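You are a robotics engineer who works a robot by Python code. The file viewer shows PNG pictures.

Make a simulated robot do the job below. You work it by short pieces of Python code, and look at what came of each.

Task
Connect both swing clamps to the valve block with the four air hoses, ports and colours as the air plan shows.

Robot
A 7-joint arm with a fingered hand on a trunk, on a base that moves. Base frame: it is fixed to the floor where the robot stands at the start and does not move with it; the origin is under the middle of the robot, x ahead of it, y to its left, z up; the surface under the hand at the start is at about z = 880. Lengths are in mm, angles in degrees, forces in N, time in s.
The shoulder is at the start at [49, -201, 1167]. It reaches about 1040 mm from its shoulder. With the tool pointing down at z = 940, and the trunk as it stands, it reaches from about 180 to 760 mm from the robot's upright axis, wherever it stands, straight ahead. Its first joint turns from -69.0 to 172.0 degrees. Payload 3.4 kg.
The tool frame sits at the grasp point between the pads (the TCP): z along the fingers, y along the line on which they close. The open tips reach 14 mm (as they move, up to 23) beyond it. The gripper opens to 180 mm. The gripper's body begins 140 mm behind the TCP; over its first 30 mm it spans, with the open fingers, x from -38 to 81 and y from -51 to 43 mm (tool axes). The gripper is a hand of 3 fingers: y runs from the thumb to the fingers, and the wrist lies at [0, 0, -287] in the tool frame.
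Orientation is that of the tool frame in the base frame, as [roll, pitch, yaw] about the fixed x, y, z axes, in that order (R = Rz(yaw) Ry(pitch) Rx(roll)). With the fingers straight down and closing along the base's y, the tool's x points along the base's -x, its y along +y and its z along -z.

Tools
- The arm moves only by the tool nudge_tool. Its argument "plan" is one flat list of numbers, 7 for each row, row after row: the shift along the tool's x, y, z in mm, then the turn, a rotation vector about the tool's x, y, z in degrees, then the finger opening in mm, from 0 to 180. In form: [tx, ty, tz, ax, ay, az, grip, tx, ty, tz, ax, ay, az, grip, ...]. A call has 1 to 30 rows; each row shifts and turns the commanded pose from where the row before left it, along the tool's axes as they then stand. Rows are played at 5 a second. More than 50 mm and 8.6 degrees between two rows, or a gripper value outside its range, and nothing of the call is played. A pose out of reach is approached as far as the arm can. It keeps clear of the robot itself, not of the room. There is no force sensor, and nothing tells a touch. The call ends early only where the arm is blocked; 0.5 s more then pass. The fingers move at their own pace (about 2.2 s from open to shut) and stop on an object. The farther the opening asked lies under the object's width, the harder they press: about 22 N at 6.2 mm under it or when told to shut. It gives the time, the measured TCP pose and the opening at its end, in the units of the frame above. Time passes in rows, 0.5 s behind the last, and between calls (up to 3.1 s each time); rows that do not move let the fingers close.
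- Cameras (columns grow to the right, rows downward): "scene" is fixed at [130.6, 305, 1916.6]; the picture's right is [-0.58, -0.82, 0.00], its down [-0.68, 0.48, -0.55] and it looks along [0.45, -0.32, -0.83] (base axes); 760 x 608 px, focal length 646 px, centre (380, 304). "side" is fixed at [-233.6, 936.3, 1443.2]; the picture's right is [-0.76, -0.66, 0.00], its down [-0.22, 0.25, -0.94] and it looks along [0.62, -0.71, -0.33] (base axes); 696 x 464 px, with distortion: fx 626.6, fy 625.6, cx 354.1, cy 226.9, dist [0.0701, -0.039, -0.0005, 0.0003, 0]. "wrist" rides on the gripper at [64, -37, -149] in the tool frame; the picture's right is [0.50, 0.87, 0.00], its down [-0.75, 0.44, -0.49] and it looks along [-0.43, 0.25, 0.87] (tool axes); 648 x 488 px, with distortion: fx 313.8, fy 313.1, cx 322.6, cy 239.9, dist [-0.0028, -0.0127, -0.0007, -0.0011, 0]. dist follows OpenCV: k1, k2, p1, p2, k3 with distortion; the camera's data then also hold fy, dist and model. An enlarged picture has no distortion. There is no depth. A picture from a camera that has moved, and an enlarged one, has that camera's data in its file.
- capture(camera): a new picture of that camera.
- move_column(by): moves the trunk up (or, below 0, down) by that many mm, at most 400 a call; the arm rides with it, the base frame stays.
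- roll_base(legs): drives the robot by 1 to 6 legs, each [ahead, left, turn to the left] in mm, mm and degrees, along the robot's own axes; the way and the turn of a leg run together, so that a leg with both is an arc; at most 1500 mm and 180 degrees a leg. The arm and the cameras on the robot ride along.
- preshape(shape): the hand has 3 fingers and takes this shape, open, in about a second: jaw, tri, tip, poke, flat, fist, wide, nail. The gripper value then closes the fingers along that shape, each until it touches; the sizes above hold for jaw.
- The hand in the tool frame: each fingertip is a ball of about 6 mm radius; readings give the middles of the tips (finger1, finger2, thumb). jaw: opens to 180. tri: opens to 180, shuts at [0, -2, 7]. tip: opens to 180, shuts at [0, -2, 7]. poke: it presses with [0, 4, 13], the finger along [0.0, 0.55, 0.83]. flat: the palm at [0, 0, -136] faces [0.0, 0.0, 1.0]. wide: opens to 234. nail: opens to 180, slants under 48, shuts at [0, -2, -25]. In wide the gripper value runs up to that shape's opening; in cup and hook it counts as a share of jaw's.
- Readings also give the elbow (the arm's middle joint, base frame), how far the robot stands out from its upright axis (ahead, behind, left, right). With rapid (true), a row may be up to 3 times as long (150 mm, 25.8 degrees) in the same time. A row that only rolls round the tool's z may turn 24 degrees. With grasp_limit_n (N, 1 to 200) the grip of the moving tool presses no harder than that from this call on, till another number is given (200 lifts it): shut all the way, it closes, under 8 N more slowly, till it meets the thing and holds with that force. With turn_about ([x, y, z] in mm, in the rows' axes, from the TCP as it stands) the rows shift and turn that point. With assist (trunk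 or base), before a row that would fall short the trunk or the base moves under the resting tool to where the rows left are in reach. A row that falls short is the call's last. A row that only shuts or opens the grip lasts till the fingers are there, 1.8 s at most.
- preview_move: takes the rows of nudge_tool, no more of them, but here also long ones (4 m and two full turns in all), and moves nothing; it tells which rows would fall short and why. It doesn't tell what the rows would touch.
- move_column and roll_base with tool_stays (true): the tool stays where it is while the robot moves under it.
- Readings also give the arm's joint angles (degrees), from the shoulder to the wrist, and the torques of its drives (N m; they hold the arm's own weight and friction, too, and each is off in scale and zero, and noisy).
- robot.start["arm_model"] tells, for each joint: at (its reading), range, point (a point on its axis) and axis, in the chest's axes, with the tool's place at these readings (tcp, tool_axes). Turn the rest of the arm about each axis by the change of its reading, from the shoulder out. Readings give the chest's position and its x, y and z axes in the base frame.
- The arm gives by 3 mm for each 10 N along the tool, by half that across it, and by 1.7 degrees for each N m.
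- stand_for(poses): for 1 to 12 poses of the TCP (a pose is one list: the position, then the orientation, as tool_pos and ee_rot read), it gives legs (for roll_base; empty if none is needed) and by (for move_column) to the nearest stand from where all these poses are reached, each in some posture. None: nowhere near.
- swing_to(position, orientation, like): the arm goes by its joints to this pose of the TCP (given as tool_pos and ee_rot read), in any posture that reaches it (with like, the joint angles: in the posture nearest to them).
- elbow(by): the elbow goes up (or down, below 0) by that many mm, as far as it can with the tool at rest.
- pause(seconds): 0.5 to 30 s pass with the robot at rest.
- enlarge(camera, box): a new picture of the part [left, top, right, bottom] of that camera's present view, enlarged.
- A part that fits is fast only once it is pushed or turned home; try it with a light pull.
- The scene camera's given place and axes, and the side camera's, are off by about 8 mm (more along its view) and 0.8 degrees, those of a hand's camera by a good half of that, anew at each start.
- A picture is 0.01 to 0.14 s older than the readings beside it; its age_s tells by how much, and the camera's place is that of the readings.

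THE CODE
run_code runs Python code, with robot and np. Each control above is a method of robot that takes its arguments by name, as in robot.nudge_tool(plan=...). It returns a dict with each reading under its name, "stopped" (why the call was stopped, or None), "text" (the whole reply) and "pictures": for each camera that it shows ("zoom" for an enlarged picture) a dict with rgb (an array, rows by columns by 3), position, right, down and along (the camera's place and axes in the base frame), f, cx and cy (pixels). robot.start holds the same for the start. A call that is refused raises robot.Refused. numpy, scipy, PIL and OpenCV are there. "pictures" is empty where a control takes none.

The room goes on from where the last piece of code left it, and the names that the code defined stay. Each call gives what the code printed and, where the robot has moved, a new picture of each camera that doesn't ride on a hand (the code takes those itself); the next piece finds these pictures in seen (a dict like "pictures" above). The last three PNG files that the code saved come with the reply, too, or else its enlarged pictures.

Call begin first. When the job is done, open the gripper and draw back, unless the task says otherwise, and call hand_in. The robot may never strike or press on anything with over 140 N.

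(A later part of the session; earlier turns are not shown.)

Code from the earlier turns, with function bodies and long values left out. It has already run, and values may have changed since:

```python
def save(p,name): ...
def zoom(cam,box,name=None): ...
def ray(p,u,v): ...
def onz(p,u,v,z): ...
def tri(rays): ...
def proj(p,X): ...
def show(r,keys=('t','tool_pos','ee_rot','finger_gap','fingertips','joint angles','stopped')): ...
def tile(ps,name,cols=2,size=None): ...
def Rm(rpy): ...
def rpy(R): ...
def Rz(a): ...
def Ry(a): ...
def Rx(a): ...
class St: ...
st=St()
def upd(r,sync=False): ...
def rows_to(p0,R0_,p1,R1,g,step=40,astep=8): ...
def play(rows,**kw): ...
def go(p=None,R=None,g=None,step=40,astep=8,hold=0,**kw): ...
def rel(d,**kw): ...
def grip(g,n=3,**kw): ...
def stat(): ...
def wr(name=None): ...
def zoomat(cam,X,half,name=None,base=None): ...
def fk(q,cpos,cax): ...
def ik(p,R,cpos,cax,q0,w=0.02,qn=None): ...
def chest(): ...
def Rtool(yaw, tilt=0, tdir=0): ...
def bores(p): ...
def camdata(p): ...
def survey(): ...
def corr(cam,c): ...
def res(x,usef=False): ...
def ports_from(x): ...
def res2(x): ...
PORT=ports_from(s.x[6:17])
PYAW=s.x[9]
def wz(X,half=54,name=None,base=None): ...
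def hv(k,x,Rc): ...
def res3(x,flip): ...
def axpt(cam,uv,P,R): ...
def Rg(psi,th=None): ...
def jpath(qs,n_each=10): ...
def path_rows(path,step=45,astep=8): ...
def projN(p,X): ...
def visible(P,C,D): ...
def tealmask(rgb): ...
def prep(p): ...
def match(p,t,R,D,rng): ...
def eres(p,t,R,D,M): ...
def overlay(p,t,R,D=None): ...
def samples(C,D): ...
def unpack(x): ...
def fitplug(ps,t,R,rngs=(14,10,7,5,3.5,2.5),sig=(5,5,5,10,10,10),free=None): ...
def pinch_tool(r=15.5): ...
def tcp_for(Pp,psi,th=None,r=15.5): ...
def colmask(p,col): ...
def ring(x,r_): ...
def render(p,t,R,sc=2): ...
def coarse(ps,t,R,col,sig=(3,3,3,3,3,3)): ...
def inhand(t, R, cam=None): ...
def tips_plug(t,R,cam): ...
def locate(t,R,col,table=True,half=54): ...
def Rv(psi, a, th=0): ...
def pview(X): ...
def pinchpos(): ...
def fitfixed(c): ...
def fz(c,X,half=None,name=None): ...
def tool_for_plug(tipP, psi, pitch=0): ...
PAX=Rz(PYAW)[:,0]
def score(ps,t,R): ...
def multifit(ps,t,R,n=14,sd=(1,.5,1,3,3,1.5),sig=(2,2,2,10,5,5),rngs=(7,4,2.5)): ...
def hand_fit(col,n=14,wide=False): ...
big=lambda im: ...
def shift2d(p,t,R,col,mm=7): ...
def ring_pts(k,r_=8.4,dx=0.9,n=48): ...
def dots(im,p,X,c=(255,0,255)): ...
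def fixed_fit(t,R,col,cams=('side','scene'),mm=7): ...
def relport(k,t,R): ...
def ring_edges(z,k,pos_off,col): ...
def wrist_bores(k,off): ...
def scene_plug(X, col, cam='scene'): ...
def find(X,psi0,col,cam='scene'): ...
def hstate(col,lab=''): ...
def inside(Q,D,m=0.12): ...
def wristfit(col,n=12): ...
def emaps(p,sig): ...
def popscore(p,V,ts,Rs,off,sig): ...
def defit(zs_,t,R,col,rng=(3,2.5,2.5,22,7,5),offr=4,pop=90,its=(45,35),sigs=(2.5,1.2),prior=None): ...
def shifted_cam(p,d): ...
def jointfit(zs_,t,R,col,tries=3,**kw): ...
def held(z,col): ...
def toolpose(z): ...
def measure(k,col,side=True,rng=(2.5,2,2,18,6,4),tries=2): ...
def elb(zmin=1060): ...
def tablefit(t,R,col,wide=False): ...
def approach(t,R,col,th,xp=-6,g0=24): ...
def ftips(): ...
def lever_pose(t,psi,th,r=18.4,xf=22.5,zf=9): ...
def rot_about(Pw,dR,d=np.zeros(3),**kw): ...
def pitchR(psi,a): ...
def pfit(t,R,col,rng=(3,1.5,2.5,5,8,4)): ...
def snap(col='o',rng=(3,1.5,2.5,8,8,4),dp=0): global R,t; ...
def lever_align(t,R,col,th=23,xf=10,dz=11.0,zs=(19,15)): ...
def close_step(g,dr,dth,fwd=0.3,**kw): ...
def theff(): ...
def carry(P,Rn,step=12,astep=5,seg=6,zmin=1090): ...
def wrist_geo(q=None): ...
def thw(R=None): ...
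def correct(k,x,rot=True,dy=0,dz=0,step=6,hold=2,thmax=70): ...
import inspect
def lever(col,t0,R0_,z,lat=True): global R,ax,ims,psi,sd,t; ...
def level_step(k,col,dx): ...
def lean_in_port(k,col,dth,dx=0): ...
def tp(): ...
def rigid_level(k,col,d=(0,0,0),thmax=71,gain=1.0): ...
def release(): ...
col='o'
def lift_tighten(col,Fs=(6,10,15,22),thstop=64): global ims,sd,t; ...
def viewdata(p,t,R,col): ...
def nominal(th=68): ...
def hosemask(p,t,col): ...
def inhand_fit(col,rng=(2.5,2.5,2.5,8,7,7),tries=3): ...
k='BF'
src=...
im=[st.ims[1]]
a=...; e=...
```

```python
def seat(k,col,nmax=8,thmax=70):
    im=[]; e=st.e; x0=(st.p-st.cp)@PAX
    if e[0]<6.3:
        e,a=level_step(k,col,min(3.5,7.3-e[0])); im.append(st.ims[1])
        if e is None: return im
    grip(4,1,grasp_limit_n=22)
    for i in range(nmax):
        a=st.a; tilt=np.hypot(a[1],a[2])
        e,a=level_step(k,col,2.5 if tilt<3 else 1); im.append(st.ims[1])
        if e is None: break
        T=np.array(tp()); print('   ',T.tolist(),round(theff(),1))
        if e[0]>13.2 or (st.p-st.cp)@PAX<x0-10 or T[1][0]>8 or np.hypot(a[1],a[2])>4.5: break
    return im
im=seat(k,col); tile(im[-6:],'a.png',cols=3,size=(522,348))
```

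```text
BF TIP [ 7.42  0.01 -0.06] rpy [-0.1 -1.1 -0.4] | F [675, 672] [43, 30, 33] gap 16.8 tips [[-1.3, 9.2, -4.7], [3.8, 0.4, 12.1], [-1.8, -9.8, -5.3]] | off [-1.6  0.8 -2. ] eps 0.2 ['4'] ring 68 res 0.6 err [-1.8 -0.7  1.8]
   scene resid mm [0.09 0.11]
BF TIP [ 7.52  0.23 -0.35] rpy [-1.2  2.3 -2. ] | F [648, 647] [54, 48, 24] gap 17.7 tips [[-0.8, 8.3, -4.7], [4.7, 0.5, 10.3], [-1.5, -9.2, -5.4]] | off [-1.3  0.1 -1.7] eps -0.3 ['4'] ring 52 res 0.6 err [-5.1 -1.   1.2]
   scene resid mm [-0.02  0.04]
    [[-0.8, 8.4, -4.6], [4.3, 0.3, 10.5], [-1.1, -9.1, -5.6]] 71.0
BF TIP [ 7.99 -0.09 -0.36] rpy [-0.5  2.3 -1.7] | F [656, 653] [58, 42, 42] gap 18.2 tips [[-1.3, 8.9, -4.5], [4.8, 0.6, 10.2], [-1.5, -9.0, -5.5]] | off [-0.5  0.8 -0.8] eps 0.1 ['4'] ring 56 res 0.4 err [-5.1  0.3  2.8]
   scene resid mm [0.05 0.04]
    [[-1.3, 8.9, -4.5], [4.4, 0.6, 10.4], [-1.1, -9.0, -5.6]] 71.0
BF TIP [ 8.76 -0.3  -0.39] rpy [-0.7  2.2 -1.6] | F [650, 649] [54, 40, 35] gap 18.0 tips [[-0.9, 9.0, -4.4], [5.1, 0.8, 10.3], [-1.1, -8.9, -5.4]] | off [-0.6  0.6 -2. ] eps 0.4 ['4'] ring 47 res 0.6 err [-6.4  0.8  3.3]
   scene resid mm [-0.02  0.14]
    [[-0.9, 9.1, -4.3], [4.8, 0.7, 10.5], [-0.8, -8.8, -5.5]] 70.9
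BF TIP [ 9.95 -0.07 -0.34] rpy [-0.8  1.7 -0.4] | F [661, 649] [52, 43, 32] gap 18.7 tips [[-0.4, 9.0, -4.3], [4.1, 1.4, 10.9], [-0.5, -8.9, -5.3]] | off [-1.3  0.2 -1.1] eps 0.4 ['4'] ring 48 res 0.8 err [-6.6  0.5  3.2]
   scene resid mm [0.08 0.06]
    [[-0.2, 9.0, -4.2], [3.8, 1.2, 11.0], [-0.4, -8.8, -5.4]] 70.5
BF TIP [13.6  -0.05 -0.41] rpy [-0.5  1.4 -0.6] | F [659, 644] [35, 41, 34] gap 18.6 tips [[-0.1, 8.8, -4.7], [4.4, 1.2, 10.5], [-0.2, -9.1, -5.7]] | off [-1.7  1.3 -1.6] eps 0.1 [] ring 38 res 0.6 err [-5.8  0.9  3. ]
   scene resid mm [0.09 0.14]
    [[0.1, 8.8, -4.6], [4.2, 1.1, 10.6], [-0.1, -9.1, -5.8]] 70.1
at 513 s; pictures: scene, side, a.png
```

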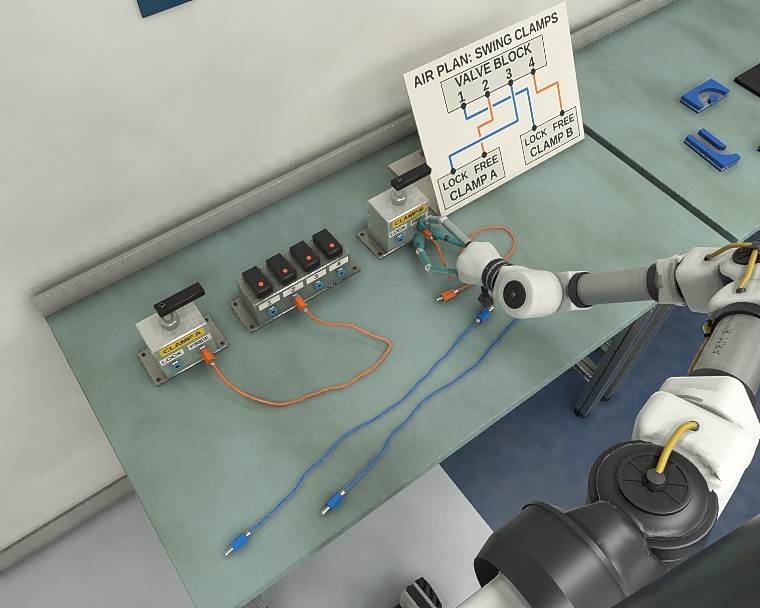

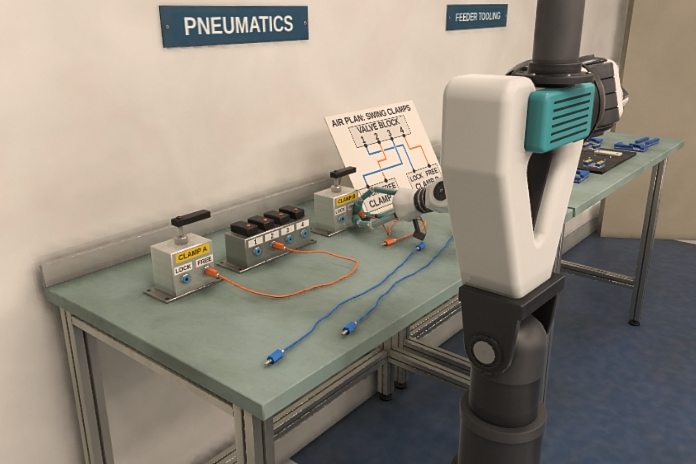

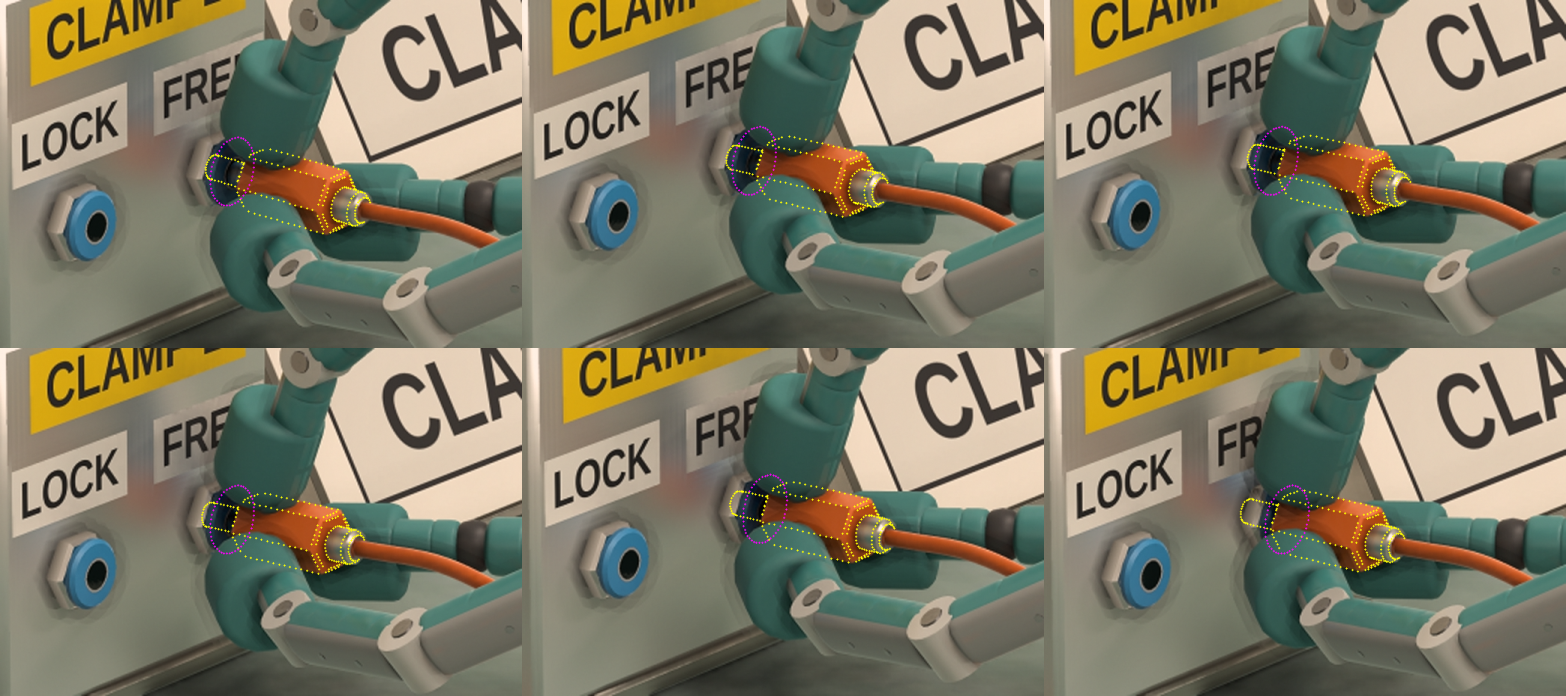

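```python
def finish(k,col):
    rel(2.5*PAX,step=2,hold=1); e1,a=measure(k,col)
    if e1 is None or e1[0]<13.5: return False
    rel(-12*PAX+[0,0,1.5],step=3,hold=1); e2,a=measure(k,col)
    ok=e2 is not None and e2[0]>13.4
    if ok: release()
    return ok
ok=finish(k,col); print(ok); stat()
if ok:
    zs=fz('side',PORT[k],40); w=wr()
    go(np.array([640,-420,1080.]),Rg(20,25),step=25,astep=6,hold=1); stat(); print(st.r['elbow'])
    tile([w,zs,fz('scene',np.array([680,-230,890.]),110),fz('side',np.array([680,-230,890.]),90)],'a.png')
```

```text
BF TIP [14.14 -0.22 -0.39] rpy [-0.4  1.3 -0.4] | F [661, 652] [45, 46, 30] gap 19.0 tips [[-0.1, 8.9, -4.6], [4.4, 1.2, 10.6], [-0.3, -9.0, -5.6]] | off [-1.6  1.3 -1.5] eps 0.1 [] ring 34 res 0.3 err [-7.9  0.8  3. ]
   scene resid mm [-0.03  0.14]
BF TIP [14.09 -0.08 -0.35] rpy [-0.1  1.3 -0.4] | F [643, 636] [42, 45, 42] gap 19.0 tips [[-1.3, 9.6, -4.3], [5.6, 0.3, 10.0], [-1.0, -8.2, -5.2]] | off [-1.   0.6 -1.5] eps 0.6 ['4'] ring 25 res 0.7 err [3.7 0.1 0.9]
   scene resid mm [0.01 0.05]
True
t 519.9 p [ 725.  -247.3  982.5] rpy [128.7  53.6 123.8] err [0. 0. 0.] [0. 0. 0.] gap 34.1 tips [[20.0, 12.4, 7.7], [-21.3, 11.0, 7.5], [0.3, -23.4, 6.4]] q [77.4, 88.9, -117.6, 107.9, -48.3, -26.3, 74.6]
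t 522.9 p [ 638.3 -417.8 1080.9] rpy [167.   21.5 167.4] err [-1.7  2.2  0.9] [-0.12 -0.01 -0.15] gap 33.8 tips [[20.0, 12.4, 7.7], [-21.3, 11.0, 7.5], [0.3, -23.4, 6.4]] q [29.7, 95.8, -26.1, 96.6, 102.0, -68.4, -77.1]
[161.0, -376.6, 1340.3]
at 523 s; pictures: scene, side, a.png
```

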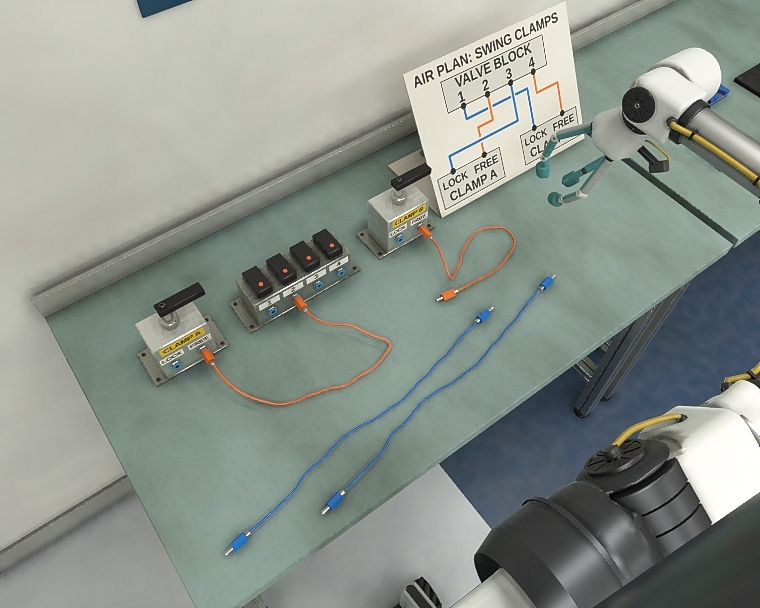

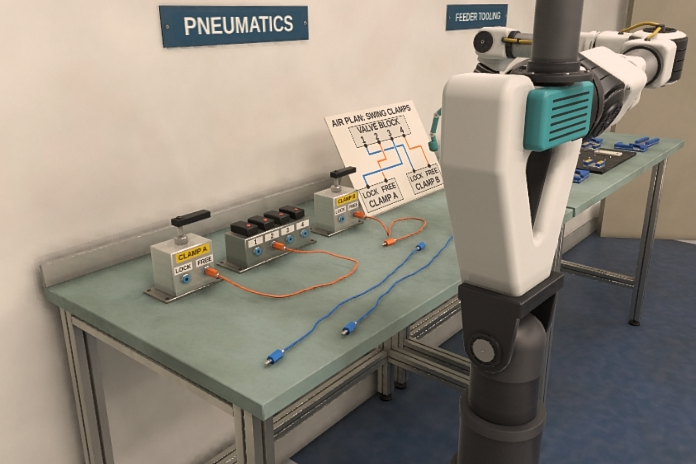

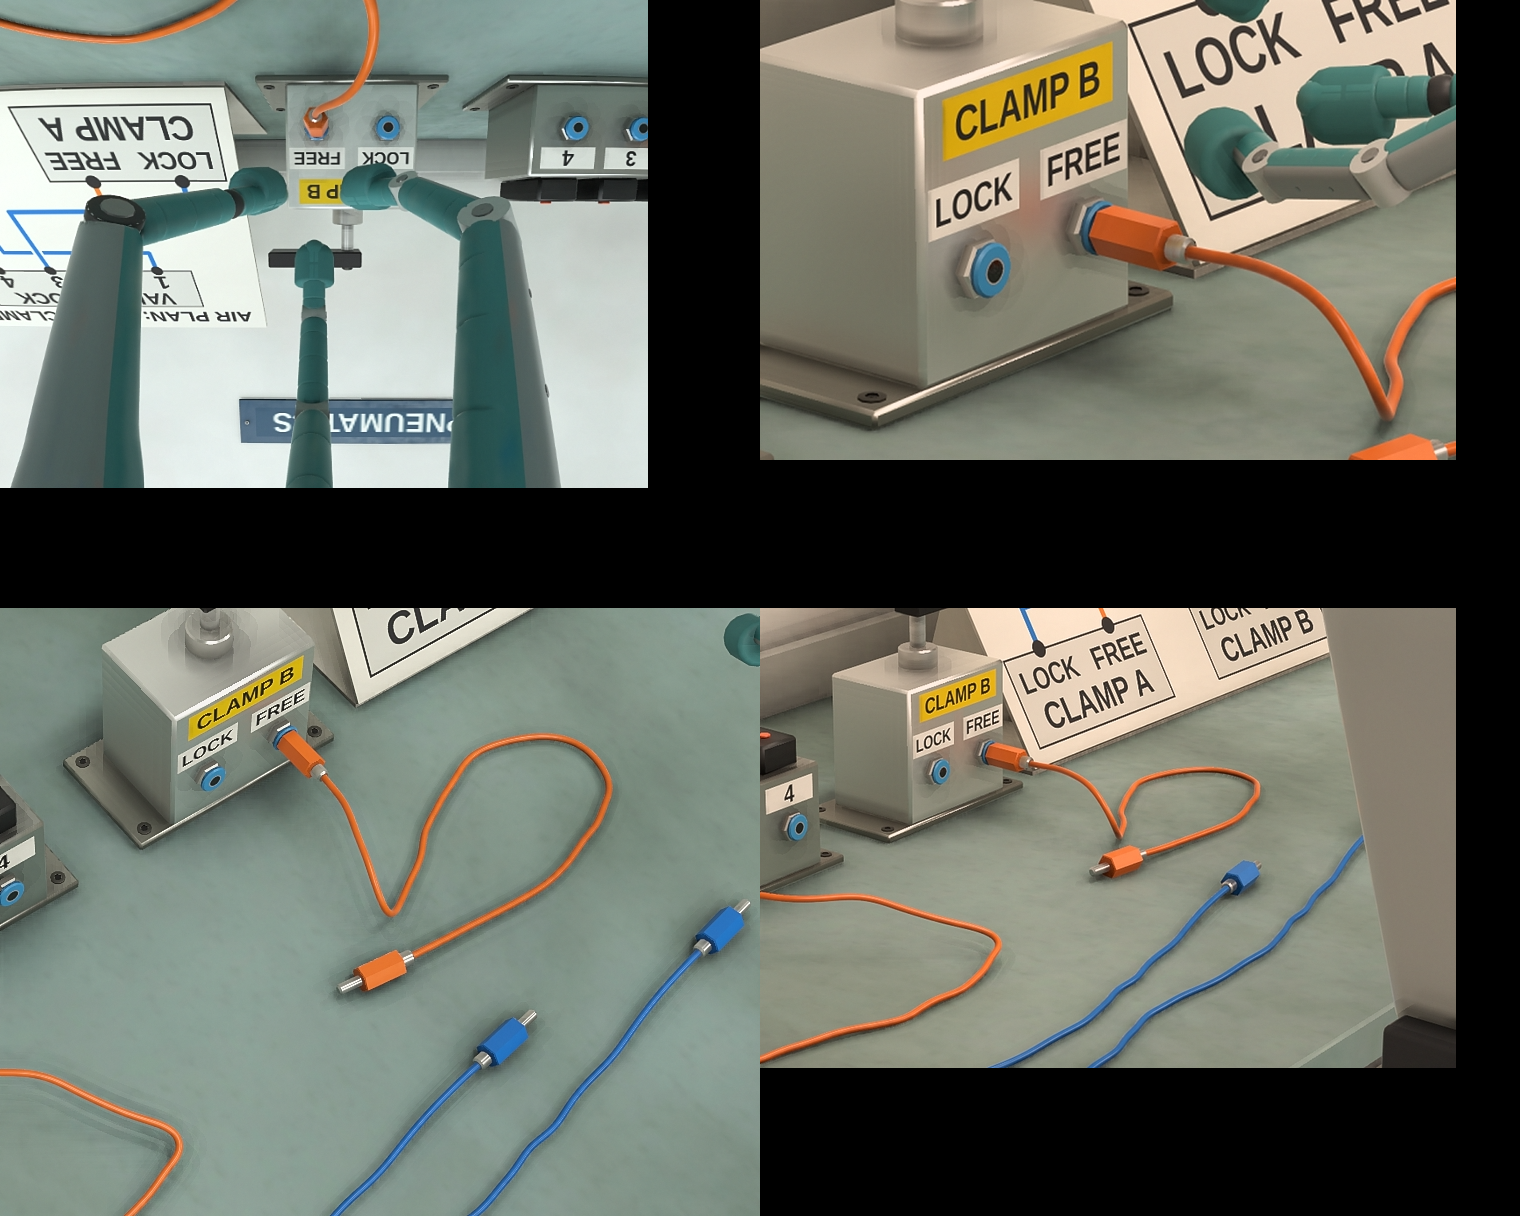

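```python
st.aw=.8
t,R=find([648,-205],90,'o'); 
zc=fz('scene',np.array([680,-230,890.]),110); V=onz(zc,393,913-608,883.); print(V,R.T@(V-t))
psi=rpy(R)[2]
P,Rn=lever_pose(np.array([t[0],t[1],886.9]),psi,23,xf=9.5,zf=30)
upd(robot.elbow(by=-150.),True); stat(); print(st.r['elbow'])
rows=rows_to(st.cp,st.cR,P+[0,0,70],Rn,24,40,8)
print(robot.preview_move(plan=[float(x) for r in rows for x in r])['text'])
tile([st.fim],'a.png',cols=1)
```

```text
found [ 650.01 -205.97  887.  ] 84.6 105
[ 679.37 -238.48  883.  ] [-29.59 -32.3   -4.  ]
t 526.8 p [ 638.2 -417.8 1081. ] rpy [167.   21.5 167.5] err [0. 0. 0.] [0. 0. 0.] gap 33.8 tips [[20.0, 12.4, 7.7], [-21.3, 11.0, 7.5], [0.3, -23.4, 6.4]] q [50.6, 93.6, -40.6, 96.6, 99.6, -74.4, -76.1]
[161.4, -377.4, 1297.8]
every row is in reach
fingertips at the last pose, as now bent (base frame): [[629.0, -223.0, 974.0], [653.0, -193.0, 988.0], [669.0, -227.0, 974.0]]
at 527 s; pictures: scene, side, a.png
```

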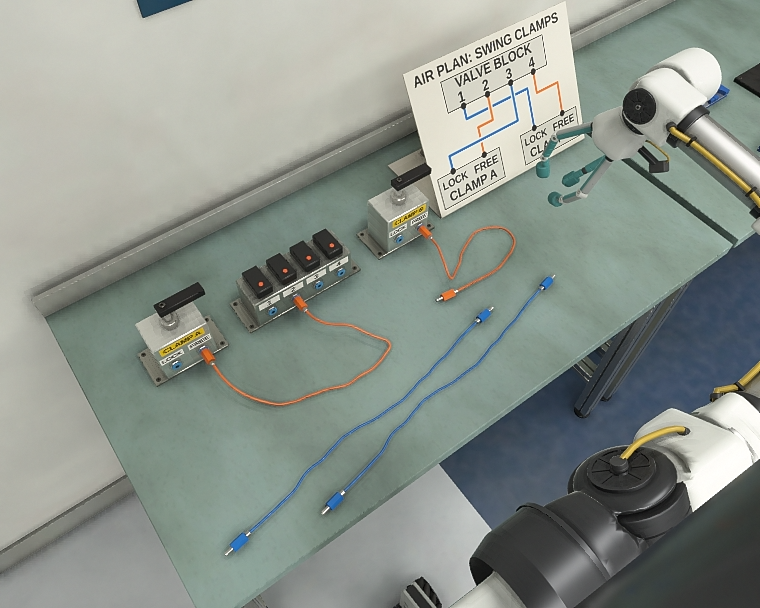

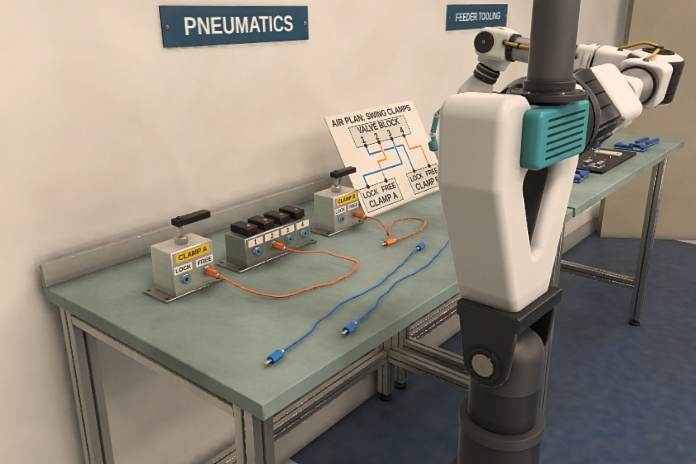

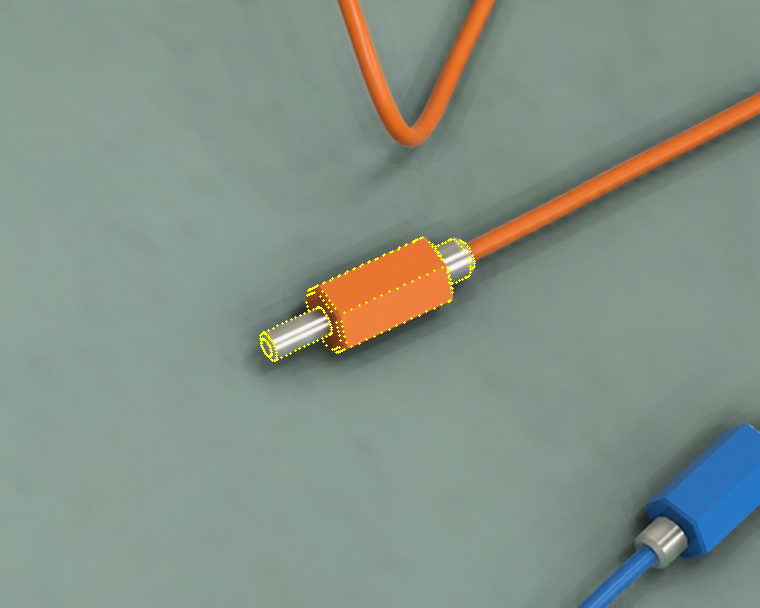

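```python
col='o'
P,Rn=lever_pose(np.array([t[0],t[1],886.9]),psi,8,xf=2,zf=30)
go(P+[0,0,70],Rn,g=24,step=30,astep=6,hold=1); st.cp=st.p.copy(); st.cR=st.R.copy(); stat(); print(st.r['elbow'])
if st.r['joint angles'][5]<-15:
    t,R,z=lever_align(t,R,col,th=8,xf=2,dz=3.8,zs=(20,15)); stat(); im=[overlay(z,t,R)]
    psi=rpy(R)[2]; ax=Rz(psi)[:,0]; T=tips_plug(t,Rz(psi),z)
    rel(Rz(psi)@[1-T[1][0],-T[1][1],11.2-T[1][2]],step=2,hold=1,grasp_limit_n=4)
    rel(34*ax,step=3,hold=1); rel([0,0,25],step=8,hold=1)
    t,R,z=tablefit(t+30*ax,R,col,wide=True); print(t,rpy(R),jointfit.sc)
    tile(im+[overlay(z,t,R),wr()],'a.png')
```

```text
t 530.5 p [ 649.4 -224.1  990.2] rpy [ 176.     7.1 -125.6] err [0. 0. 0.] [0. 0. 0.] gap 25.0 tips [[16.6, 8.8, 6.8], [-15.4, 8.9, 6.4], [-0.2, -17.4, 7.7]] q [54.5, 69.0, -44.8, 104.6, 86.7, -98.3, -113.9]
[288.0, -341.9, 1211.8]
[ 650.05 -205.89  887.07] [ 0.06  0.59 84.52] [429, 428] [77]
-0.1 2.0 [ 651.04 -205.21  885.92] [-0.01  0.09 84.59] [72] [[-26.1, 15.4, 17.9], [1.4, -0.6, 21.2], [-24.6, -15.7, 17.1]]
-0.1 0 [ 649.48 -205.74  885.64] [ 0.18  0.14 84.55] [58] [[-25.0, 15.5, 12.1], [2.6, -0.4, 15.4], [-23.4, -15.6, 11.2]]
t 535.5 p [ 649.2 -222.5  905.4] rpy [ 176.9    5.2 -125.5] err [ 0.41 -0.49 -0.83] [0.08 0.07 0.25] gap 25.0 tips [[16.6, 8.8, 6.8], [-15.4, 8.9, 6.4], [-0.2, -17.4, 7.7]] q [46.8, 66.8, -48.6, 102.9, 79.1, -89.9, -114.8]
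[ 653.   -180.31  883.23] [ 0.42  1.09 81.81] [19]
at 541 s; pictures: scene, side, a.png
```

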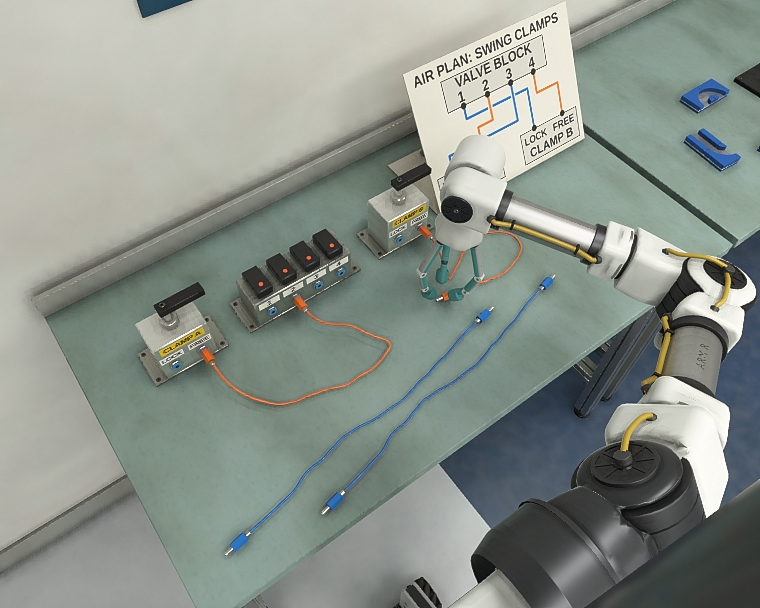

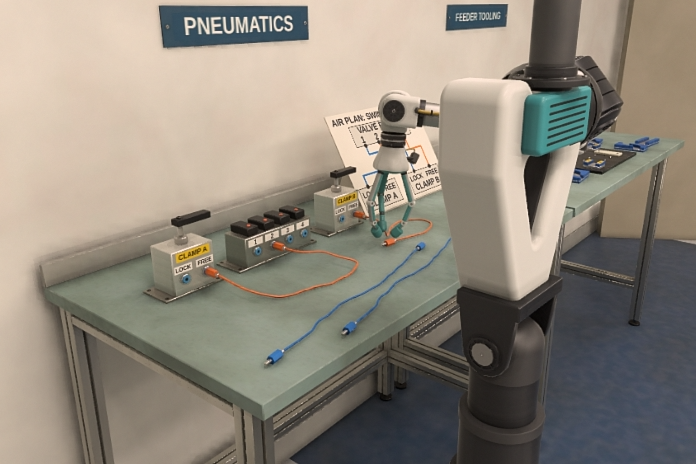

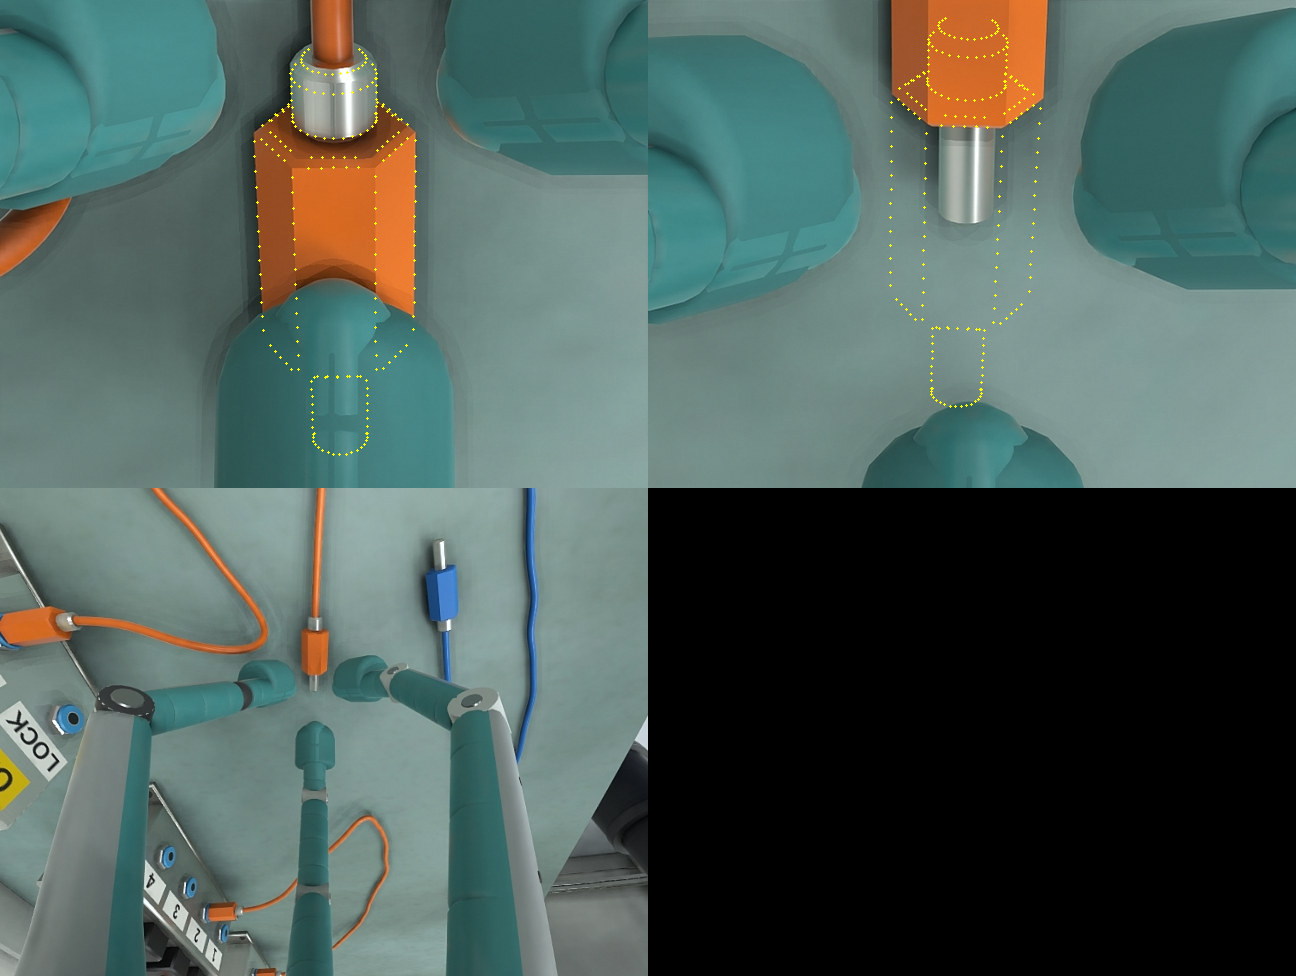

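```python
t,R=np.array([650.,-205.8,886.9]),Rz(84.55)
rel(-34*ax,step=10); rel([0,0,-20],step=5,hold=2); t,R,z=tablefit(t,R,col,wide=True); T=tips_plug(t,Rz(psi),z); print(t,T.round(1).tolist(),jointfit.sc)
rel(Rz(psi)@[0-T[1][0],-T[1][1],8.8-T[1][2]],step=2,hold=1)
rel(6*ax,step=2,hold=1); t0=t.copy(); t,R,z=tablefit(t+3*ax,R,col,wide=True); T=tips_plug(t,Rz(psi),z); print(t,T.round(1).tolist(),jointfit.sc,st.p-st.cp); im=[overlay(z,t,R)]
if (t-t0)@ax>2.5:
    rel(26*ax,step=3,hold=1); rel([0,0,25],step=8,hold=1)
    t,R,z=tablefit(t+26*ax,R,col,wide=True); print(t,rpy(R),jointfit.sc); im.append(overlay(z,t,R))
tile(im+[wr()],'a.png')
```

```text
[ 650.61 -206.8   887.48] [[-27.2, 15.9, 11.9], [0.4, 0.0, 15.2], [-25.6, -15.2, 11.2]] [61]
[ 649.75 -206.12  886.23] [[-22.8, 15.7, 11.4], [2.0, 0.6, 15.0], [-21.2, -15.4, 10.7]] [61] [-0.02 -1.92  4.77]
at 546 s; pictures: scene, side, a.png
```

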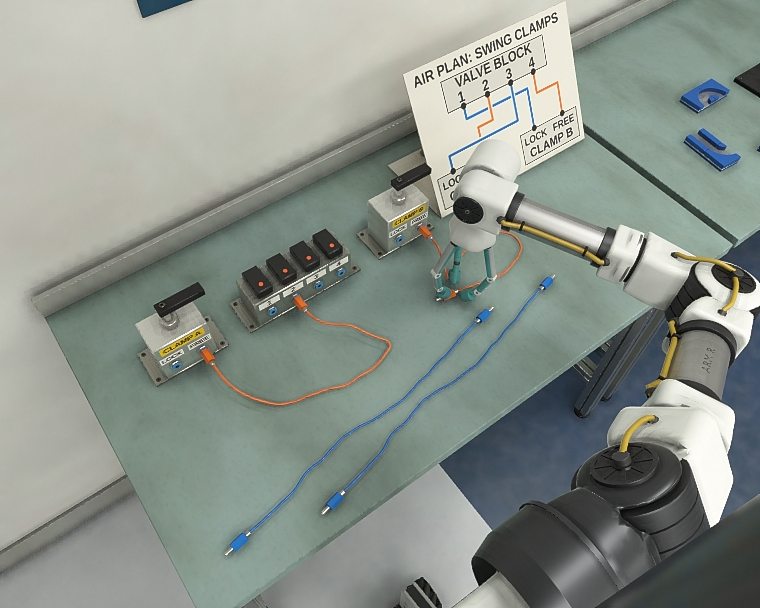

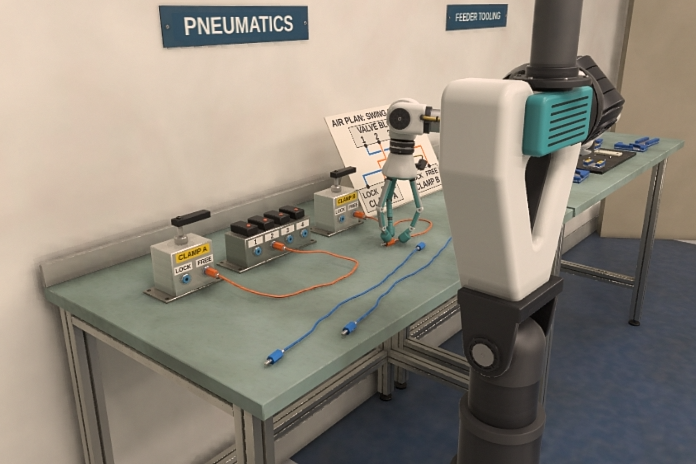

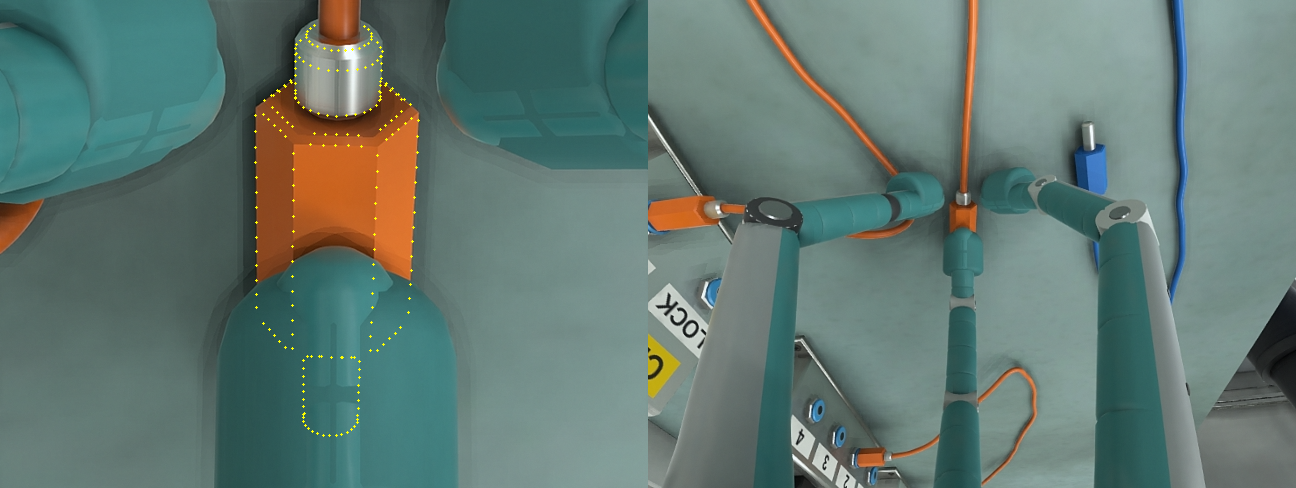

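```python
rel([0,0,35],step=8,hold=1); st.cp=st.p.copy(); st.cR=st.R.copy()
t,R=np.array([650.,-205.8,886.9]),Rz(84.55)
t,R,z=lever_align(t,R,col,xf=30); stat(); im=[wr()]
psi=rpy(R)[2]; ax=Rz(psi)[:,0]; T=tips_plug(t,Rz(psi),z)
rel([0,0,14.3-T[1][2]],step=2); rel(-33*ax,step=3,hold=1); im.append(wr())
rel(12.5*ax,step=3,hold=2); t,R,z=tablefit(t,R,col,wide=True); print(t,rpy(R),jointfit.sc,tips_plug(t,Rz(psi),z).round(1).tolist(),st.p-st.cp)
tile(im+[wr(),overlay(z,t,R)],'a.png')
```

```text
[ 650.38 -207.08  887.49] [ 0.01  0.59 81.81] [461, 461] [89]
-2.4 0.6 [ 650.22 -205.88  887.07] [ 0.09  0.28 81.77] [92] [[4.4, 16.1, 7.6], [30.2, -0.2, 18.7], [6.0, -15.0, 7.4]]
-0.0 0 [ 649.24 -205.62  888.24] [ 0.02  0.35 81.77] [95] [[3.9, 16.0, 4.2], [29.7, -0.3, 15.3], [5.6, -15.1, 4.0]]
t 553.2 p [ 651.8 -195.3  900.5] rpy [ 168.6   19.3 -130.1] err [ 0.33 -0.12 -0.53] [-0.11 -0.23 -0.35] gap 25.0 tips [[16.6, 8.8, 6.8], [-15.9, 8.7, 6.5], [-0.2, -17.4, 7.7]] q [42.3, 69.6, -44.4, 98.5, 93.9, -79.9, -121.0]
[ 648.55 -202.4   889.49] [-0.23  0.66 81.71] [24] [[-20.6, 15.6, 0.7], [7.6, 0.1, 11.1], [-18.9, -15.5, 0.6]] [ 1.36 -0.13  0.53]
at 558 s; pictures: scene, side, a.png
```

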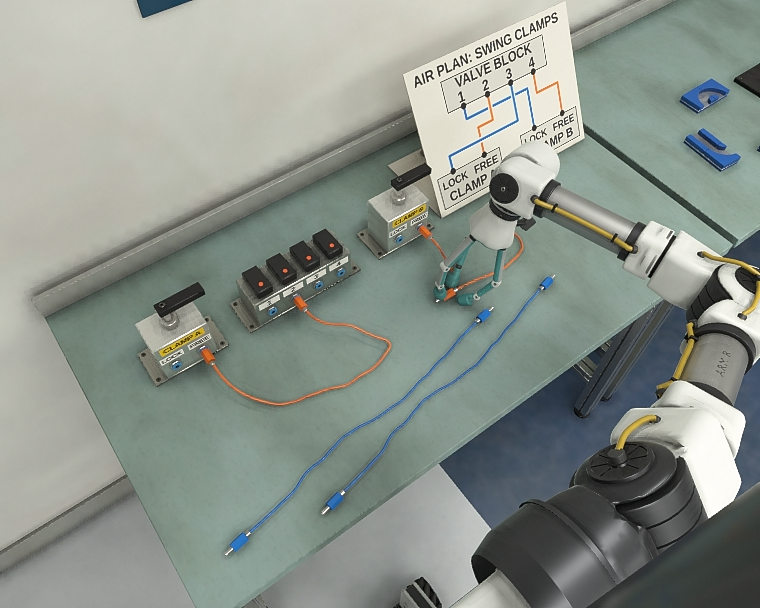

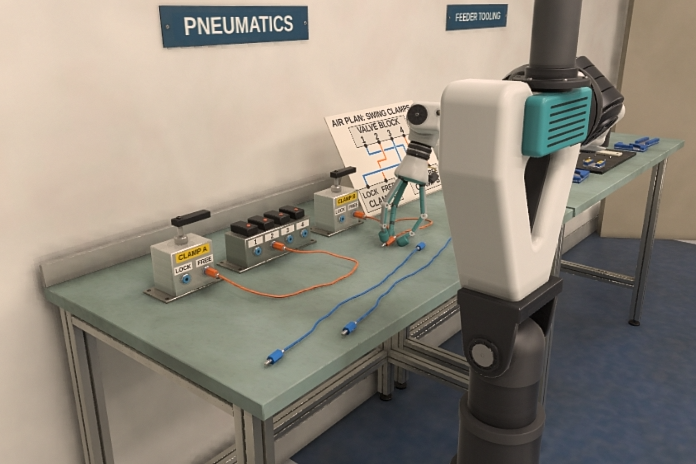

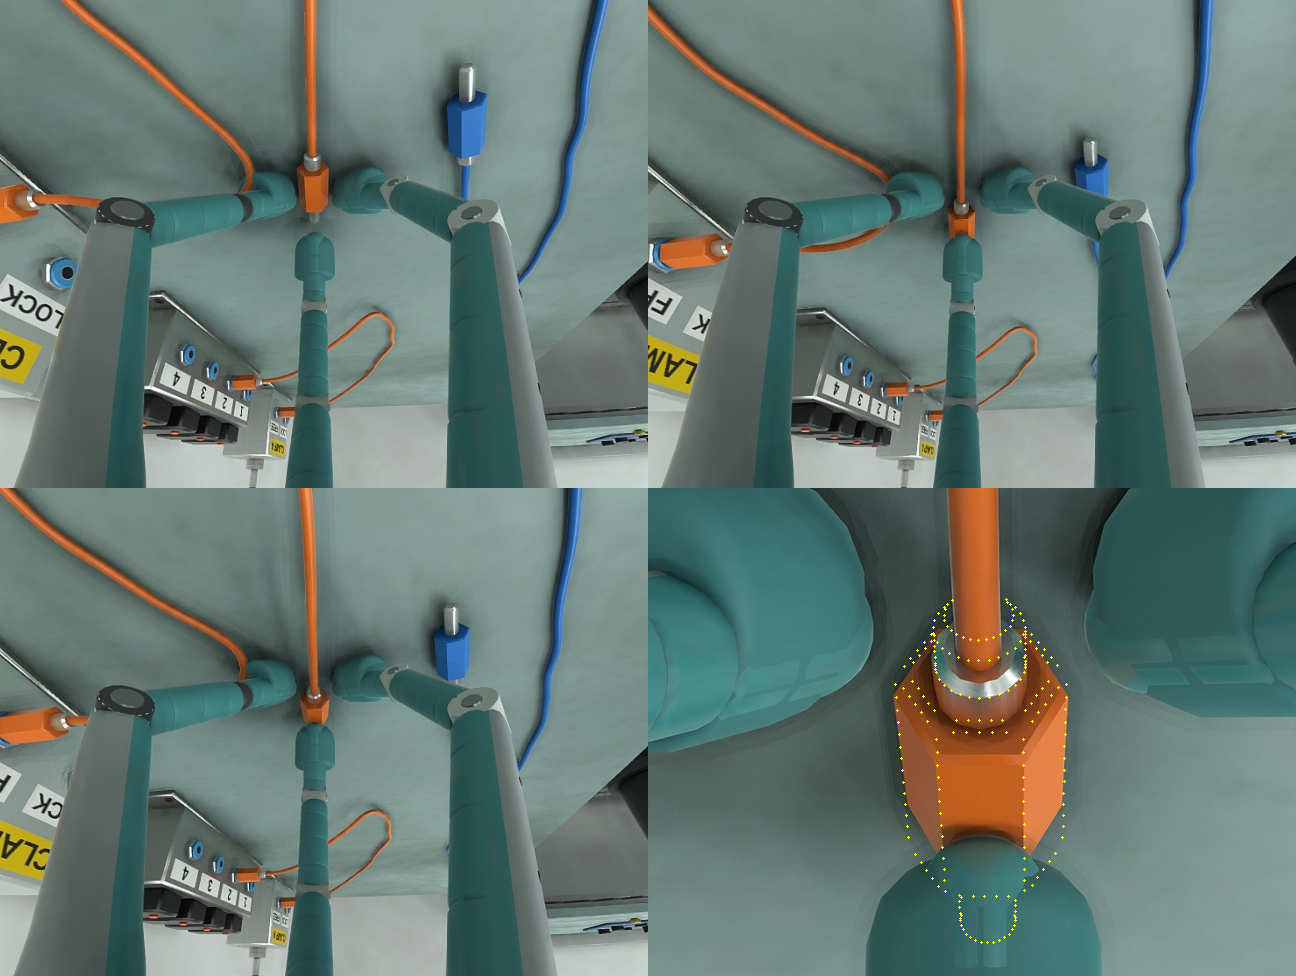

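```python
ims=[];sd=[]; snap(col,rng=(5,1.5,3,5,10,4),dp=14); stat(); print(thw(st.R))
tile(ims+sd,'a.png')
```

```text
rpy [ 0.1 16.3 81.3] z 890.2 [296, 296] [78] tips [[-17.4, 15.4, -5.1], [6.9, 0.2, 12.8], [-15.4, -15.7, -4.7]] gap 25.3 err [ 1.4 -0.1  0.5]
   r [18.8, 20.0, 17.4]
t 558.1 p [ 649.9 -215.6  900.6] rpy [ 168.6   19.4 -130.1] err [ 1.36 -0.13  0.53] [-0.04 -0.29 -0.35] gap 25.3 tips [[16.6, 8.8, 6.8], [-17.1, 10.4, 8.1], [-0.2, -17.4, 7.7]] q [41.8, 70.4, -43.6, 96.2, 95.0, -80.3, -124.1]
22.389781293684095
at 558 s; pictures: a.png
```

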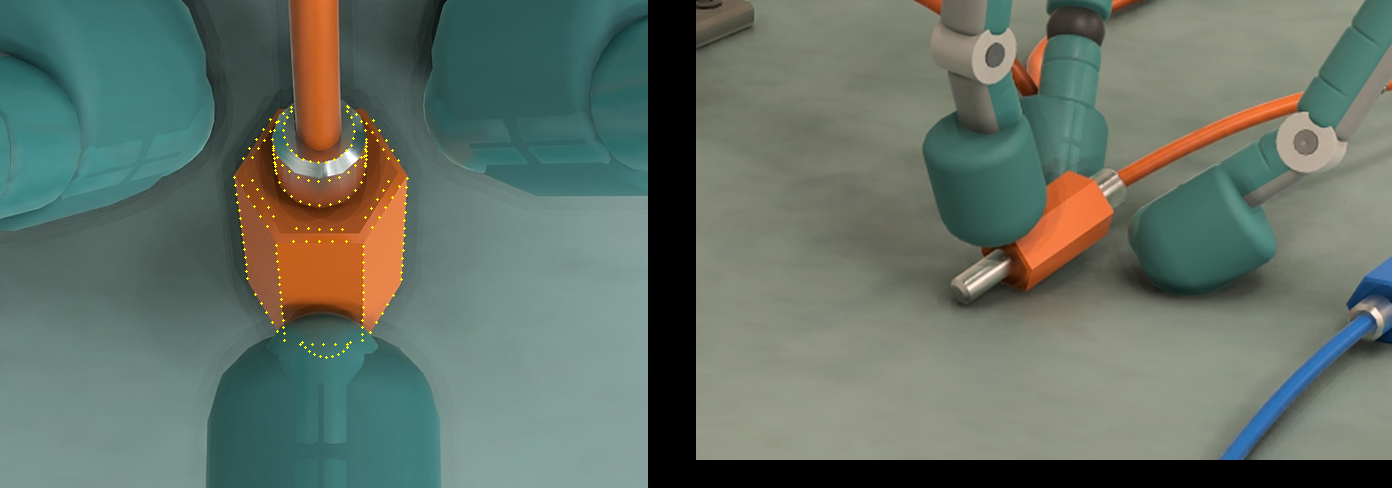

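```python
ims=[];sd=[]
rel(3*ax+[0,0,-1.2],step=1.5,hold=1); t=t+1.5*ax; snap(col,rng=(4,1.5,3,5,8,4))
if rpy(R)[1]>14:
    close_step(20,1.8,3.5,fwd=2.0); snap(col)
    close_step(16,1.8,3.5); snap(col)
    close_step(12,1.0,2,grasp_limit_n=6); snap(col)
tile(ims+[sd[0],sd[-1]],'a.png',cols=3,size=(486,366))
```

```text
rpy [-0.1  8.  81.2] z 887.5 [339, 335] [49] tips [[-12.8, 16.0, 0.2], [11.4, 0.7, 14.0], [-10.8, -15.1, 0.3]] gap 25.2 err [-0.7  0.1 -0.3]
   r [18.8, 17.7, 17.4]
at 559 s; pictures: scene, side, a.png
```

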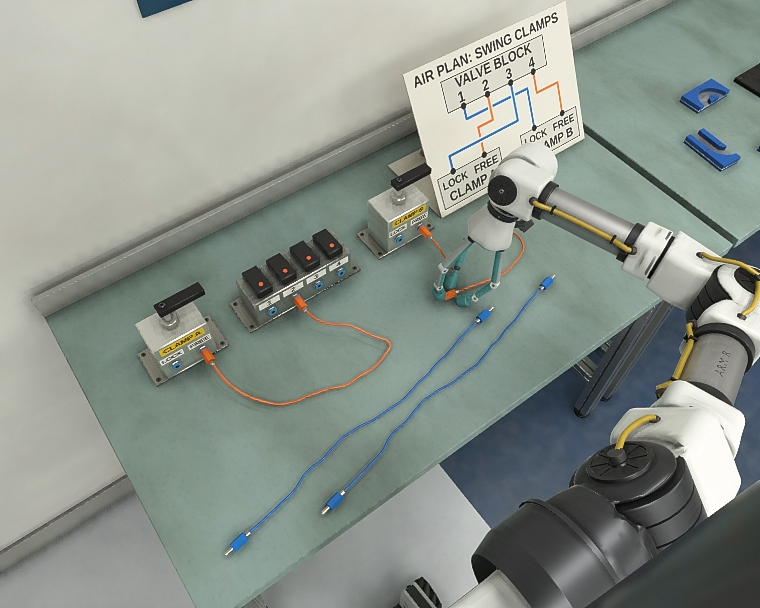

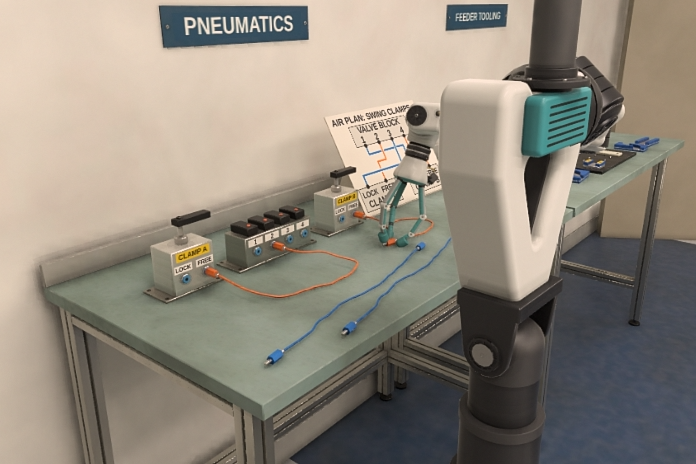

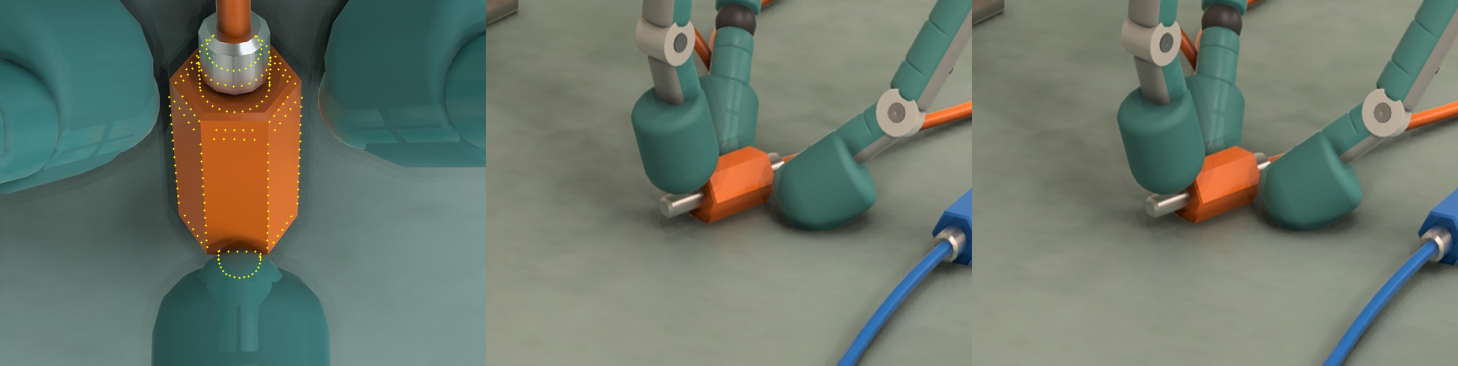

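```python
rel([0,0,4],step=2); rel(-3*ax,step=2,hold=2)
t,R,z=tablefit(np.array([t[0],t[1],886.9]),Rz(psi),col,wide=True); print(t,rpy(R),jointfit.sc,tips_plug(t,Rz(psi),z).round(1).tolist())
def lever_close(col,t0,R0_,z):
    global t
    lever(col,t0,R0_,z)
    if rpy(R)[1]<15:
        rel(2*ax+[0,0,-.4],step=1.5,hold=1); snap(col,rng=(4,1.5,3,5,10,4),dp=3)
    if rpy(R)[1]>14:
        close_step(20,1.8,3.5,fwd=1.6); snap(col)
        close_step(16,1.8,3.5); snap(col)
        close_step(12,1.0,2,grasp_limit_n=6); snap(col); return True
    return False
print(lever_close(col,t,R,z))
tile(ims+[sd[-1]],'a.png',cols=3,size=(486,366))
```

```text
[ 648.77 -207.53  887.65] [ 0.06  0.42 81.16] [88] [[-14.8, 15.7, 5.2], [10.8, 0.1, 15.5], [-13.2, -15.4, 5.0]]
rpy [-0.  16.7 81.1] z 890.5 [315, 314] [81] tips [[-11.7, 15.7, -5.2], [10.2, 0.4, 12.2], [-9.6, -15.4, -4.8]] gap 24.9 err [-0.1 -0.   1. ]
   r [18.8, 17.7, 17.4]
rpy [ 0.8 13.  82.5] z 889.9 [281, 281] [56] tips [[-5.1, 11.9, -2.5], [11.3, -0.2, 10.9], [-5.6, -13.4, -1.7]] gap 21.9 err [ 0.3 -1.2 -0.2]
   r [14.0, 14.0, 15.1]
rpy [ 1.9 16.8 82.6] z 891.4 [288, 287] [73] tips [[-3.4, 12.3, -3.1], [11.1, 0.5, 12.5], [-4.1, -13.0, -1.9]] gap 20.9 err [-0.8 -0.1  0.1]
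   r [14.0, 14.0, 15.1]
rpy [-0.2 16.7 81.8] z 891.7 [265, 263] [70] tips [[-3.3, 11.5, -2.4], [10.1, 0.6, 11.8], [-2.8, -11.7, -2.8]] gap 19.0 err [-0.4 -2.  -0.2]
   r [13.0, 12.5, 14.0]
True
at 565 s; pictures: scene, side, a.png
```

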